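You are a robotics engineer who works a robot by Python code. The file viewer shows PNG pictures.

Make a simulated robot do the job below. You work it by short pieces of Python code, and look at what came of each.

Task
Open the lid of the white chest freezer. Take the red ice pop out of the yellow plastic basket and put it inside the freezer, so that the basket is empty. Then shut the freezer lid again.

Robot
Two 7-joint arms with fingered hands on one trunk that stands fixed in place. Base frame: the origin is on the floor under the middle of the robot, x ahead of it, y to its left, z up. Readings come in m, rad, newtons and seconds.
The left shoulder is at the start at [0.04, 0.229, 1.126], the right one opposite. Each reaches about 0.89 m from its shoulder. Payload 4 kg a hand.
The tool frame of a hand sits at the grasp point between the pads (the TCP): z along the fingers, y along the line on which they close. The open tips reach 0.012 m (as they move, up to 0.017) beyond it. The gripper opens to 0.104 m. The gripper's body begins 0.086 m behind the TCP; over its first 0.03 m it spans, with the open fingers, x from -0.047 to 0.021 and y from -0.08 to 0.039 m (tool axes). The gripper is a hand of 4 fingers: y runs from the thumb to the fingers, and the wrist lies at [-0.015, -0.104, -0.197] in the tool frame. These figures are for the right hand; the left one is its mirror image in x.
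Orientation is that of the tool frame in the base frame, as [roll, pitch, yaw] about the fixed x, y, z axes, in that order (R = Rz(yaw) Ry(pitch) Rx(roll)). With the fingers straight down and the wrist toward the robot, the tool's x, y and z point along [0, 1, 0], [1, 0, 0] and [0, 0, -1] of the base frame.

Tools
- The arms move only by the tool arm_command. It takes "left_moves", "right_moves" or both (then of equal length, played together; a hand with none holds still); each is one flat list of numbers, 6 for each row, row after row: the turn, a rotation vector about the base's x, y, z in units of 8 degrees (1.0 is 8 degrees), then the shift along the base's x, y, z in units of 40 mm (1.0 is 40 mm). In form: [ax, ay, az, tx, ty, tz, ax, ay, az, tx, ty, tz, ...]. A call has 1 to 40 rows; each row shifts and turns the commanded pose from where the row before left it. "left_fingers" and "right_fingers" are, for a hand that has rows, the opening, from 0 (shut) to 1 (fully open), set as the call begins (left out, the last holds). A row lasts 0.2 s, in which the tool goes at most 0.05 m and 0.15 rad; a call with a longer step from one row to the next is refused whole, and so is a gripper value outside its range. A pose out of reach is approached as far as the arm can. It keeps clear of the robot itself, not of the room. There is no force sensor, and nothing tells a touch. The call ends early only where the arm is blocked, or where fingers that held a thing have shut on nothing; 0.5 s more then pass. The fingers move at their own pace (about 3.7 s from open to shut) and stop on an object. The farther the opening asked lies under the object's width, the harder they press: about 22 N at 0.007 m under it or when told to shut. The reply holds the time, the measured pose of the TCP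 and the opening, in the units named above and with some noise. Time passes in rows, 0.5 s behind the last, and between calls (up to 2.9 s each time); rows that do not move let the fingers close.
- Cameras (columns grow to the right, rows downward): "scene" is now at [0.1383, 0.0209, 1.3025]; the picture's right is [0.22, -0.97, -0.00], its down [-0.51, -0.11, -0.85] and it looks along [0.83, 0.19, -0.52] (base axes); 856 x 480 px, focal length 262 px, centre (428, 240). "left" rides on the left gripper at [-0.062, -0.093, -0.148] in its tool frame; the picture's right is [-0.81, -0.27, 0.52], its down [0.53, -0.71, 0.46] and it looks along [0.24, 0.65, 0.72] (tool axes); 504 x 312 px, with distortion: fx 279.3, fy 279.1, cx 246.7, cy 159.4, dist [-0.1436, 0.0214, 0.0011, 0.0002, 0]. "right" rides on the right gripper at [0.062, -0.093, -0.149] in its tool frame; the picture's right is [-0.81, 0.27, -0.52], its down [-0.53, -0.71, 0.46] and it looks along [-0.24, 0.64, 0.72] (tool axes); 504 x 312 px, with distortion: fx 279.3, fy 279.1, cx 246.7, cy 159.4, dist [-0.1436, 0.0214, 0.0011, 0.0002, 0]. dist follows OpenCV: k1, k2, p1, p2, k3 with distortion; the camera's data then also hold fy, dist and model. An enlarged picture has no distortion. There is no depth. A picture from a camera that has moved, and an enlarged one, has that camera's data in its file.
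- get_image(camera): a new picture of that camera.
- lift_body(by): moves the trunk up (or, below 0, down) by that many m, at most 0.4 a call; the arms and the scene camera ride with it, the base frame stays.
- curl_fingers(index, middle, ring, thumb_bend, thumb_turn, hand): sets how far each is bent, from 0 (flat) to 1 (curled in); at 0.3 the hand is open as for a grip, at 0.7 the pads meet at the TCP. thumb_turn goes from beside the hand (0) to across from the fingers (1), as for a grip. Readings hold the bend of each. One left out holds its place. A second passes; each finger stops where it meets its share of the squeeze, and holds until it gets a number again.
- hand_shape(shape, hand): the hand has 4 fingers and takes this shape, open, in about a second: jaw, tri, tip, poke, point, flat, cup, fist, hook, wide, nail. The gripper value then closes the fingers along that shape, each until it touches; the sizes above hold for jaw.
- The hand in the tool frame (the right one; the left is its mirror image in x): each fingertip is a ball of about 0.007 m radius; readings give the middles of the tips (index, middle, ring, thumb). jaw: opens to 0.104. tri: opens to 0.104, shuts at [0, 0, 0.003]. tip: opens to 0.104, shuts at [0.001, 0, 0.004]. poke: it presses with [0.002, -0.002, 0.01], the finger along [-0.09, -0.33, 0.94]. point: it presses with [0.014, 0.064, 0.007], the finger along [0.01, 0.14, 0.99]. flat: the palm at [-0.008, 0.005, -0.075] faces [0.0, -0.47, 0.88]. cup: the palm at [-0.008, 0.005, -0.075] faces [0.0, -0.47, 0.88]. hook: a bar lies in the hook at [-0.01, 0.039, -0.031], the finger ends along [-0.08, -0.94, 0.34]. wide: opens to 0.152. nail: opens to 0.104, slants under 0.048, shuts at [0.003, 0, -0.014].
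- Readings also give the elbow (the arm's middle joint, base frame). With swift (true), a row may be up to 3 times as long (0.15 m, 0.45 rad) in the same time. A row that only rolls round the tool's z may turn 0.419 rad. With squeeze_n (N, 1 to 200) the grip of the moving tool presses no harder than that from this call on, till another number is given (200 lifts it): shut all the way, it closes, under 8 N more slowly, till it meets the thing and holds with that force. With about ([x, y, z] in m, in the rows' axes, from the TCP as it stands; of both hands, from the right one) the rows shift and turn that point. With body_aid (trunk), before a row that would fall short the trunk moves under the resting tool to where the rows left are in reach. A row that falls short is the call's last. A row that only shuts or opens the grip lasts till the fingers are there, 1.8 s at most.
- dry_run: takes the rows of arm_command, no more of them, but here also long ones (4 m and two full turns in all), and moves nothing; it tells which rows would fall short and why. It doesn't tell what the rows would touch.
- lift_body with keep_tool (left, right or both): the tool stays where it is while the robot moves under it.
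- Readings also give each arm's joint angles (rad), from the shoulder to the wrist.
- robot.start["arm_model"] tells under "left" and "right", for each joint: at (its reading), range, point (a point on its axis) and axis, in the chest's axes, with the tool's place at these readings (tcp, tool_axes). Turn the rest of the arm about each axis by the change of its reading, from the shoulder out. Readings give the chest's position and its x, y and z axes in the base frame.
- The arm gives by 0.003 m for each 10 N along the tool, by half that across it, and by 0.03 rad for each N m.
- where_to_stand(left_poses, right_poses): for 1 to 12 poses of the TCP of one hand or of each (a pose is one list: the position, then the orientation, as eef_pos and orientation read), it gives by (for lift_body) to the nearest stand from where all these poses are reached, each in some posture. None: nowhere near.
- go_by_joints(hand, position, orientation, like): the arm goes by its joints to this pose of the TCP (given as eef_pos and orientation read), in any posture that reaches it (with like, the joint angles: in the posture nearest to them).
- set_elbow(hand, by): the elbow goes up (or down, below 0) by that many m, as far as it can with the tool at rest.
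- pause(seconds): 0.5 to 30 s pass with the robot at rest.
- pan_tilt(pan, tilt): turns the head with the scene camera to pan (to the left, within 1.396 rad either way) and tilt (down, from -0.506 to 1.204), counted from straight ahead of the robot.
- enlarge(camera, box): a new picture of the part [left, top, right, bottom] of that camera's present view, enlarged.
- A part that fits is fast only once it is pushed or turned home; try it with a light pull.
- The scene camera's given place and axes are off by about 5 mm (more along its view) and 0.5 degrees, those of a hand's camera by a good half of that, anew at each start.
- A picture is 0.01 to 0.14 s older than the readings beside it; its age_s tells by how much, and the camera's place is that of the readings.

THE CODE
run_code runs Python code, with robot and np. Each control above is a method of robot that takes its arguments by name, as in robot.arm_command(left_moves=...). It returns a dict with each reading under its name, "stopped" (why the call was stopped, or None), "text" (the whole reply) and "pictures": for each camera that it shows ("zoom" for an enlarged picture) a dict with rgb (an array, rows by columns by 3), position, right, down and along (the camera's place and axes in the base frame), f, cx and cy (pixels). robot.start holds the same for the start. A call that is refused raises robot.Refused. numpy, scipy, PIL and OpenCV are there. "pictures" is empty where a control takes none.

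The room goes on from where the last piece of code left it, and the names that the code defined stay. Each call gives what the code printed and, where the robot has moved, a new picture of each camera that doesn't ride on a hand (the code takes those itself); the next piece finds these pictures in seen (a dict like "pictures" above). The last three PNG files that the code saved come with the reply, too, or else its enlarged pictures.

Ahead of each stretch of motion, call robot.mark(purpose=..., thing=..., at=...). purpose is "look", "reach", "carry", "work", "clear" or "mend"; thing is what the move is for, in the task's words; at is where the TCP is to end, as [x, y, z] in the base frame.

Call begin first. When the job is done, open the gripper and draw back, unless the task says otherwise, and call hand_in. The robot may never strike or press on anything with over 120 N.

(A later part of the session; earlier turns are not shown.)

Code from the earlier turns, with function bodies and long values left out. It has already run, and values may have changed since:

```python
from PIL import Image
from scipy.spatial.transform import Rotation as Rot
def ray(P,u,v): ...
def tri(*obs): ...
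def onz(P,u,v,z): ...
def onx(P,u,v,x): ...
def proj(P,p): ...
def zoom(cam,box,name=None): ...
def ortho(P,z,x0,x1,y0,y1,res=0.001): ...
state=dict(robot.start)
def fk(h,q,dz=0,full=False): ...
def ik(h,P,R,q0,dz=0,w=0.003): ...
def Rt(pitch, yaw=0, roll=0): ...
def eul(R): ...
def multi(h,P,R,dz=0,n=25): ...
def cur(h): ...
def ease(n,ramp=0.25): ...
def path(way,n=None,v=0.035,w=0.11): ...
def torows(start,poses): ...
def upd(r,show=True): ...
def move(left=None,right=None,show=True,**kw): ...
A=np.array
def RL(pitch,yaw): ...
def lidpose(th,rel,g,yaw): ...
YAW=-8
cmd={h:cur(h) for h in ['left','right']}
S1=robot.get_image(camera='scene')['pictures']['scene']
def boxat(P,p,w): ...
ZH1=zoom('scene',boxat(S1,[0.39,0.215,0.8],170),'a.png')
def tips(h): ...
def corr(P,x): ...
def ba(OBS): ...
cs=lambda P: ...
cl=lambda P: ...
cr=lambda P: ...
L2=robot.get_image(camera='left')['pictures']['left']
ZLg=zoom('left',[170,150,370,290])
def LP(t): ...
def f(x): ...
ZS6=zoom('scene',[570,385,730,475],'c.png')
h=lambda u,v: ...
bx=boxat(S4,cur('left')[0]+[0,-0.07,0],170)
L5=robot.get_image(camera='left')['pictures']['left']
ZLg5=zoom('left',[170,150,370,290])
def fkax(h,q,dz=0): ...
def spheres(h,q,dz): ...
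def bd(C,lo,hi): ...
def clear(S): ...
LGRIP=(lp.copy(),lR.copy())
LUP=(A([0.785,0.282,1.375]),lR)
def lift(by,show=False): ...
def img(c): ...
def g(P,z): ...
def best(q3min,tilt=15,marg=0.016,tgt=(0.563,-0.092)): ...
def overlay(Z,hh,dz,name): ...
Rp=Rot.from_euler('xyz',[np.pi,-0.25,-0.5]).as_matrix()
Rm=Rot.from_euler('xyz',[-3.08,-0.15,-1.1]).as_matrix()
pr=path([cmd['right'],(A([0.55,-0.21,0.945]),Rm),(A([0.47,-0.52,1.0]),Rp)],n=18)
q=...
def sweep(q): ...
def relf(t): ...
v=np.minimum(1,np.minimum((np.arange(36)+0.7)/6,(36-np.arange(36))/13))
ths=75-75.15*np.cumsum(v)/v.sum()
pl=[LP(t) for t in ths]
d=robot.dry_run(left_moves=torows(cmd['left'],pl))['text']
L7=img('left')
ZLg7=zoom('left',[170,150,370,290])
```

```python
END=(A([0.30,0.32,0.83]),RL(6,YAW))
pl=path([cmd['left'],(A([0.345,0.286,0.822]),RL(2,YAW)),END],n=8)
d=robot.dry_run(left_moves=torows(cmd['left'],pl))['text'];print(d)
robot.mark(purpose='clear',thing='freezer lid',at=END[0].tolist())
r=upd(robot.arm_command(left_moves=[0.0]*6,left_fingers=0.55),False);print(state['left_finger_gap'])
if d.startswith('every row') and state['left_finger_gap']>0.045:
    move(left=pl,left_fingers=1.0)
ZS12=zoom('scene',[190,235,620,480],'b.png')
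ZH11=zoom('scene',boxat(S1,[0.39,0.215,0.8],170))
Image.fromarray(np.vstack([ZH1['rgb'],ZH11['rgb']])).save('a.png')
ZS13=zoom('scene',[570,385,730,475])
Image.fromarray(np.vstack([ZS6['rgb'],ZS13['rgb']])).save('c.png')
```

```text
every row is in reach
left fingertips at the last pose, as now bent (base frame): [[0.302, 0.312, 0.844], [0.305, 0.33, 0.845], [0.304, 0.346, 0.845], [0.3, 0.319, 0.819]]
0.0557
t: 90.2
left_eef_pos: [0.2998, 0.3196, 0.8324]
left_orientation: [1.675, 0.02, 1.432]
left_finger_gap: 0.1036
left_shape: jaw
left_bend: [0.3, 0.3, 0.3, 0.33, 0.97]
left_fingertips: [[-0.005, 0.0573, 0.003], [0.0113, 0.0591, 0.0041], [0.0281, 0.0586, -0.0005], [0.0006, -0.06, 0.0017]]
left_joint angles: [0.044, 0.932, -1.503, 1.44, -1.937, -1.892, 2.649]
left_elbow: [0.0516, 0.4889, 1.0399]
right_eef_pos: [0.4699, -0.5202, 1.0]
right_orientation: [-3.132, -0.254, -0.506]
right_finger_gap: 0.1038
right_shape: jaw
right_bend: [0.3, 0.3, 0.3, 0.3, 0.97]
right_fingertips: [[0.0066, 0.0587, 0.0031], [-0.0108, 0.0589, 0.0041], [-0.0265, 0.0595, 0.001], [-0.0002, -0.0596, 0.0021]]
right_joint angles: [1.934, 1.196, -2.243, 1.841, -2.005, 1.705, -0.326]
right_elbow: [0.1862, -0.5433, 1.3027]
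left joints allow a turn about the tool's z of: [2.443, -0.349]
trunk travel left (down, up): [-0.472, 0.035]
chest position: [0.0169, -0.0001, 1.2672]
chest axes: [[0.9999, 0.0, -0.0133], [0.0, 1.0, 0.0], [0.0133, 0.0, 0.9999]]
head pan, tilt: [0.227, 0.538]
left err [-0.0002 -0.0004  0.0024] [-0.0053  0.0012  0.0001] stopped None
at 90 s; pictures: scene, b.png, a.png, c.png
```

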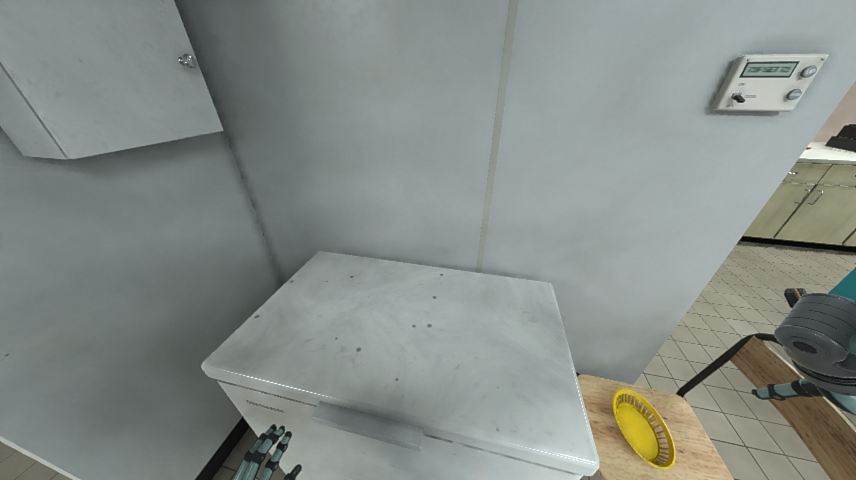

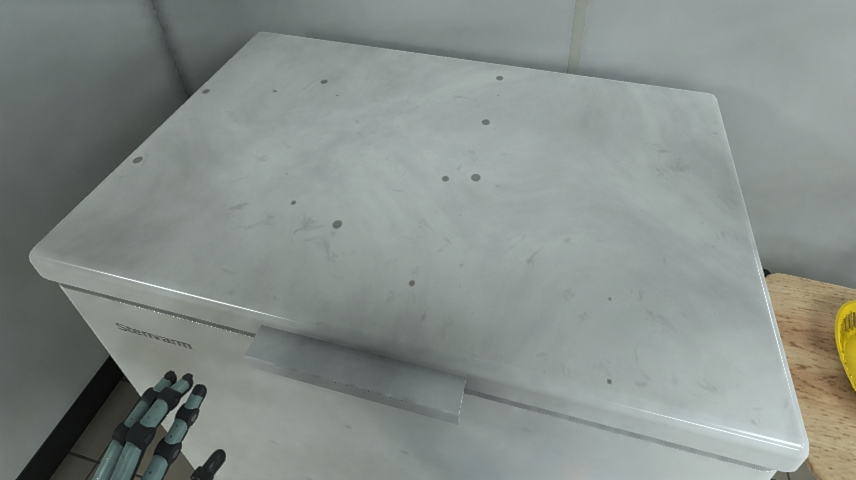

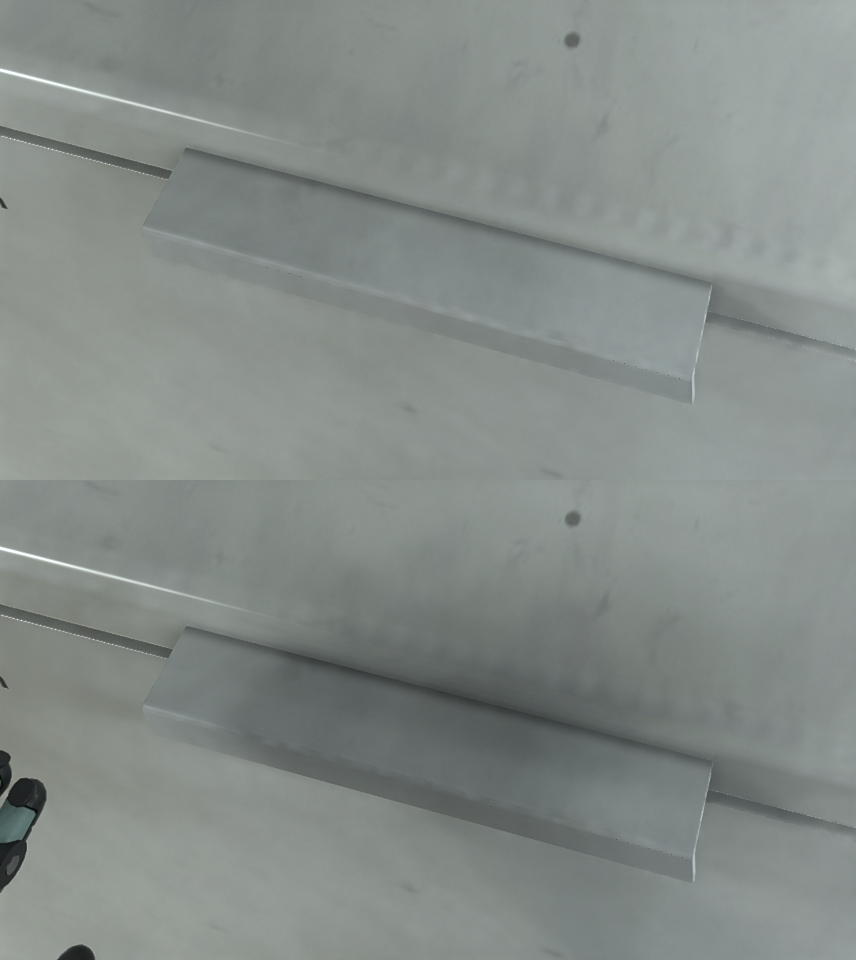

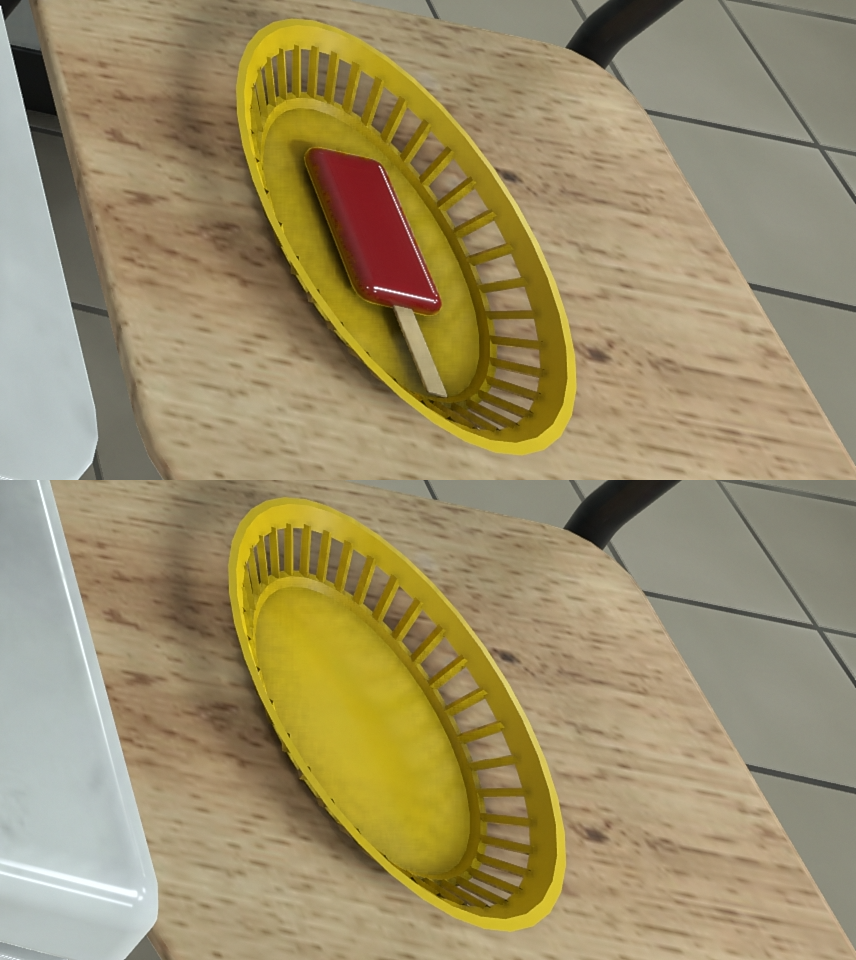

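Request:
hand_in()

```text
Handed in.
```

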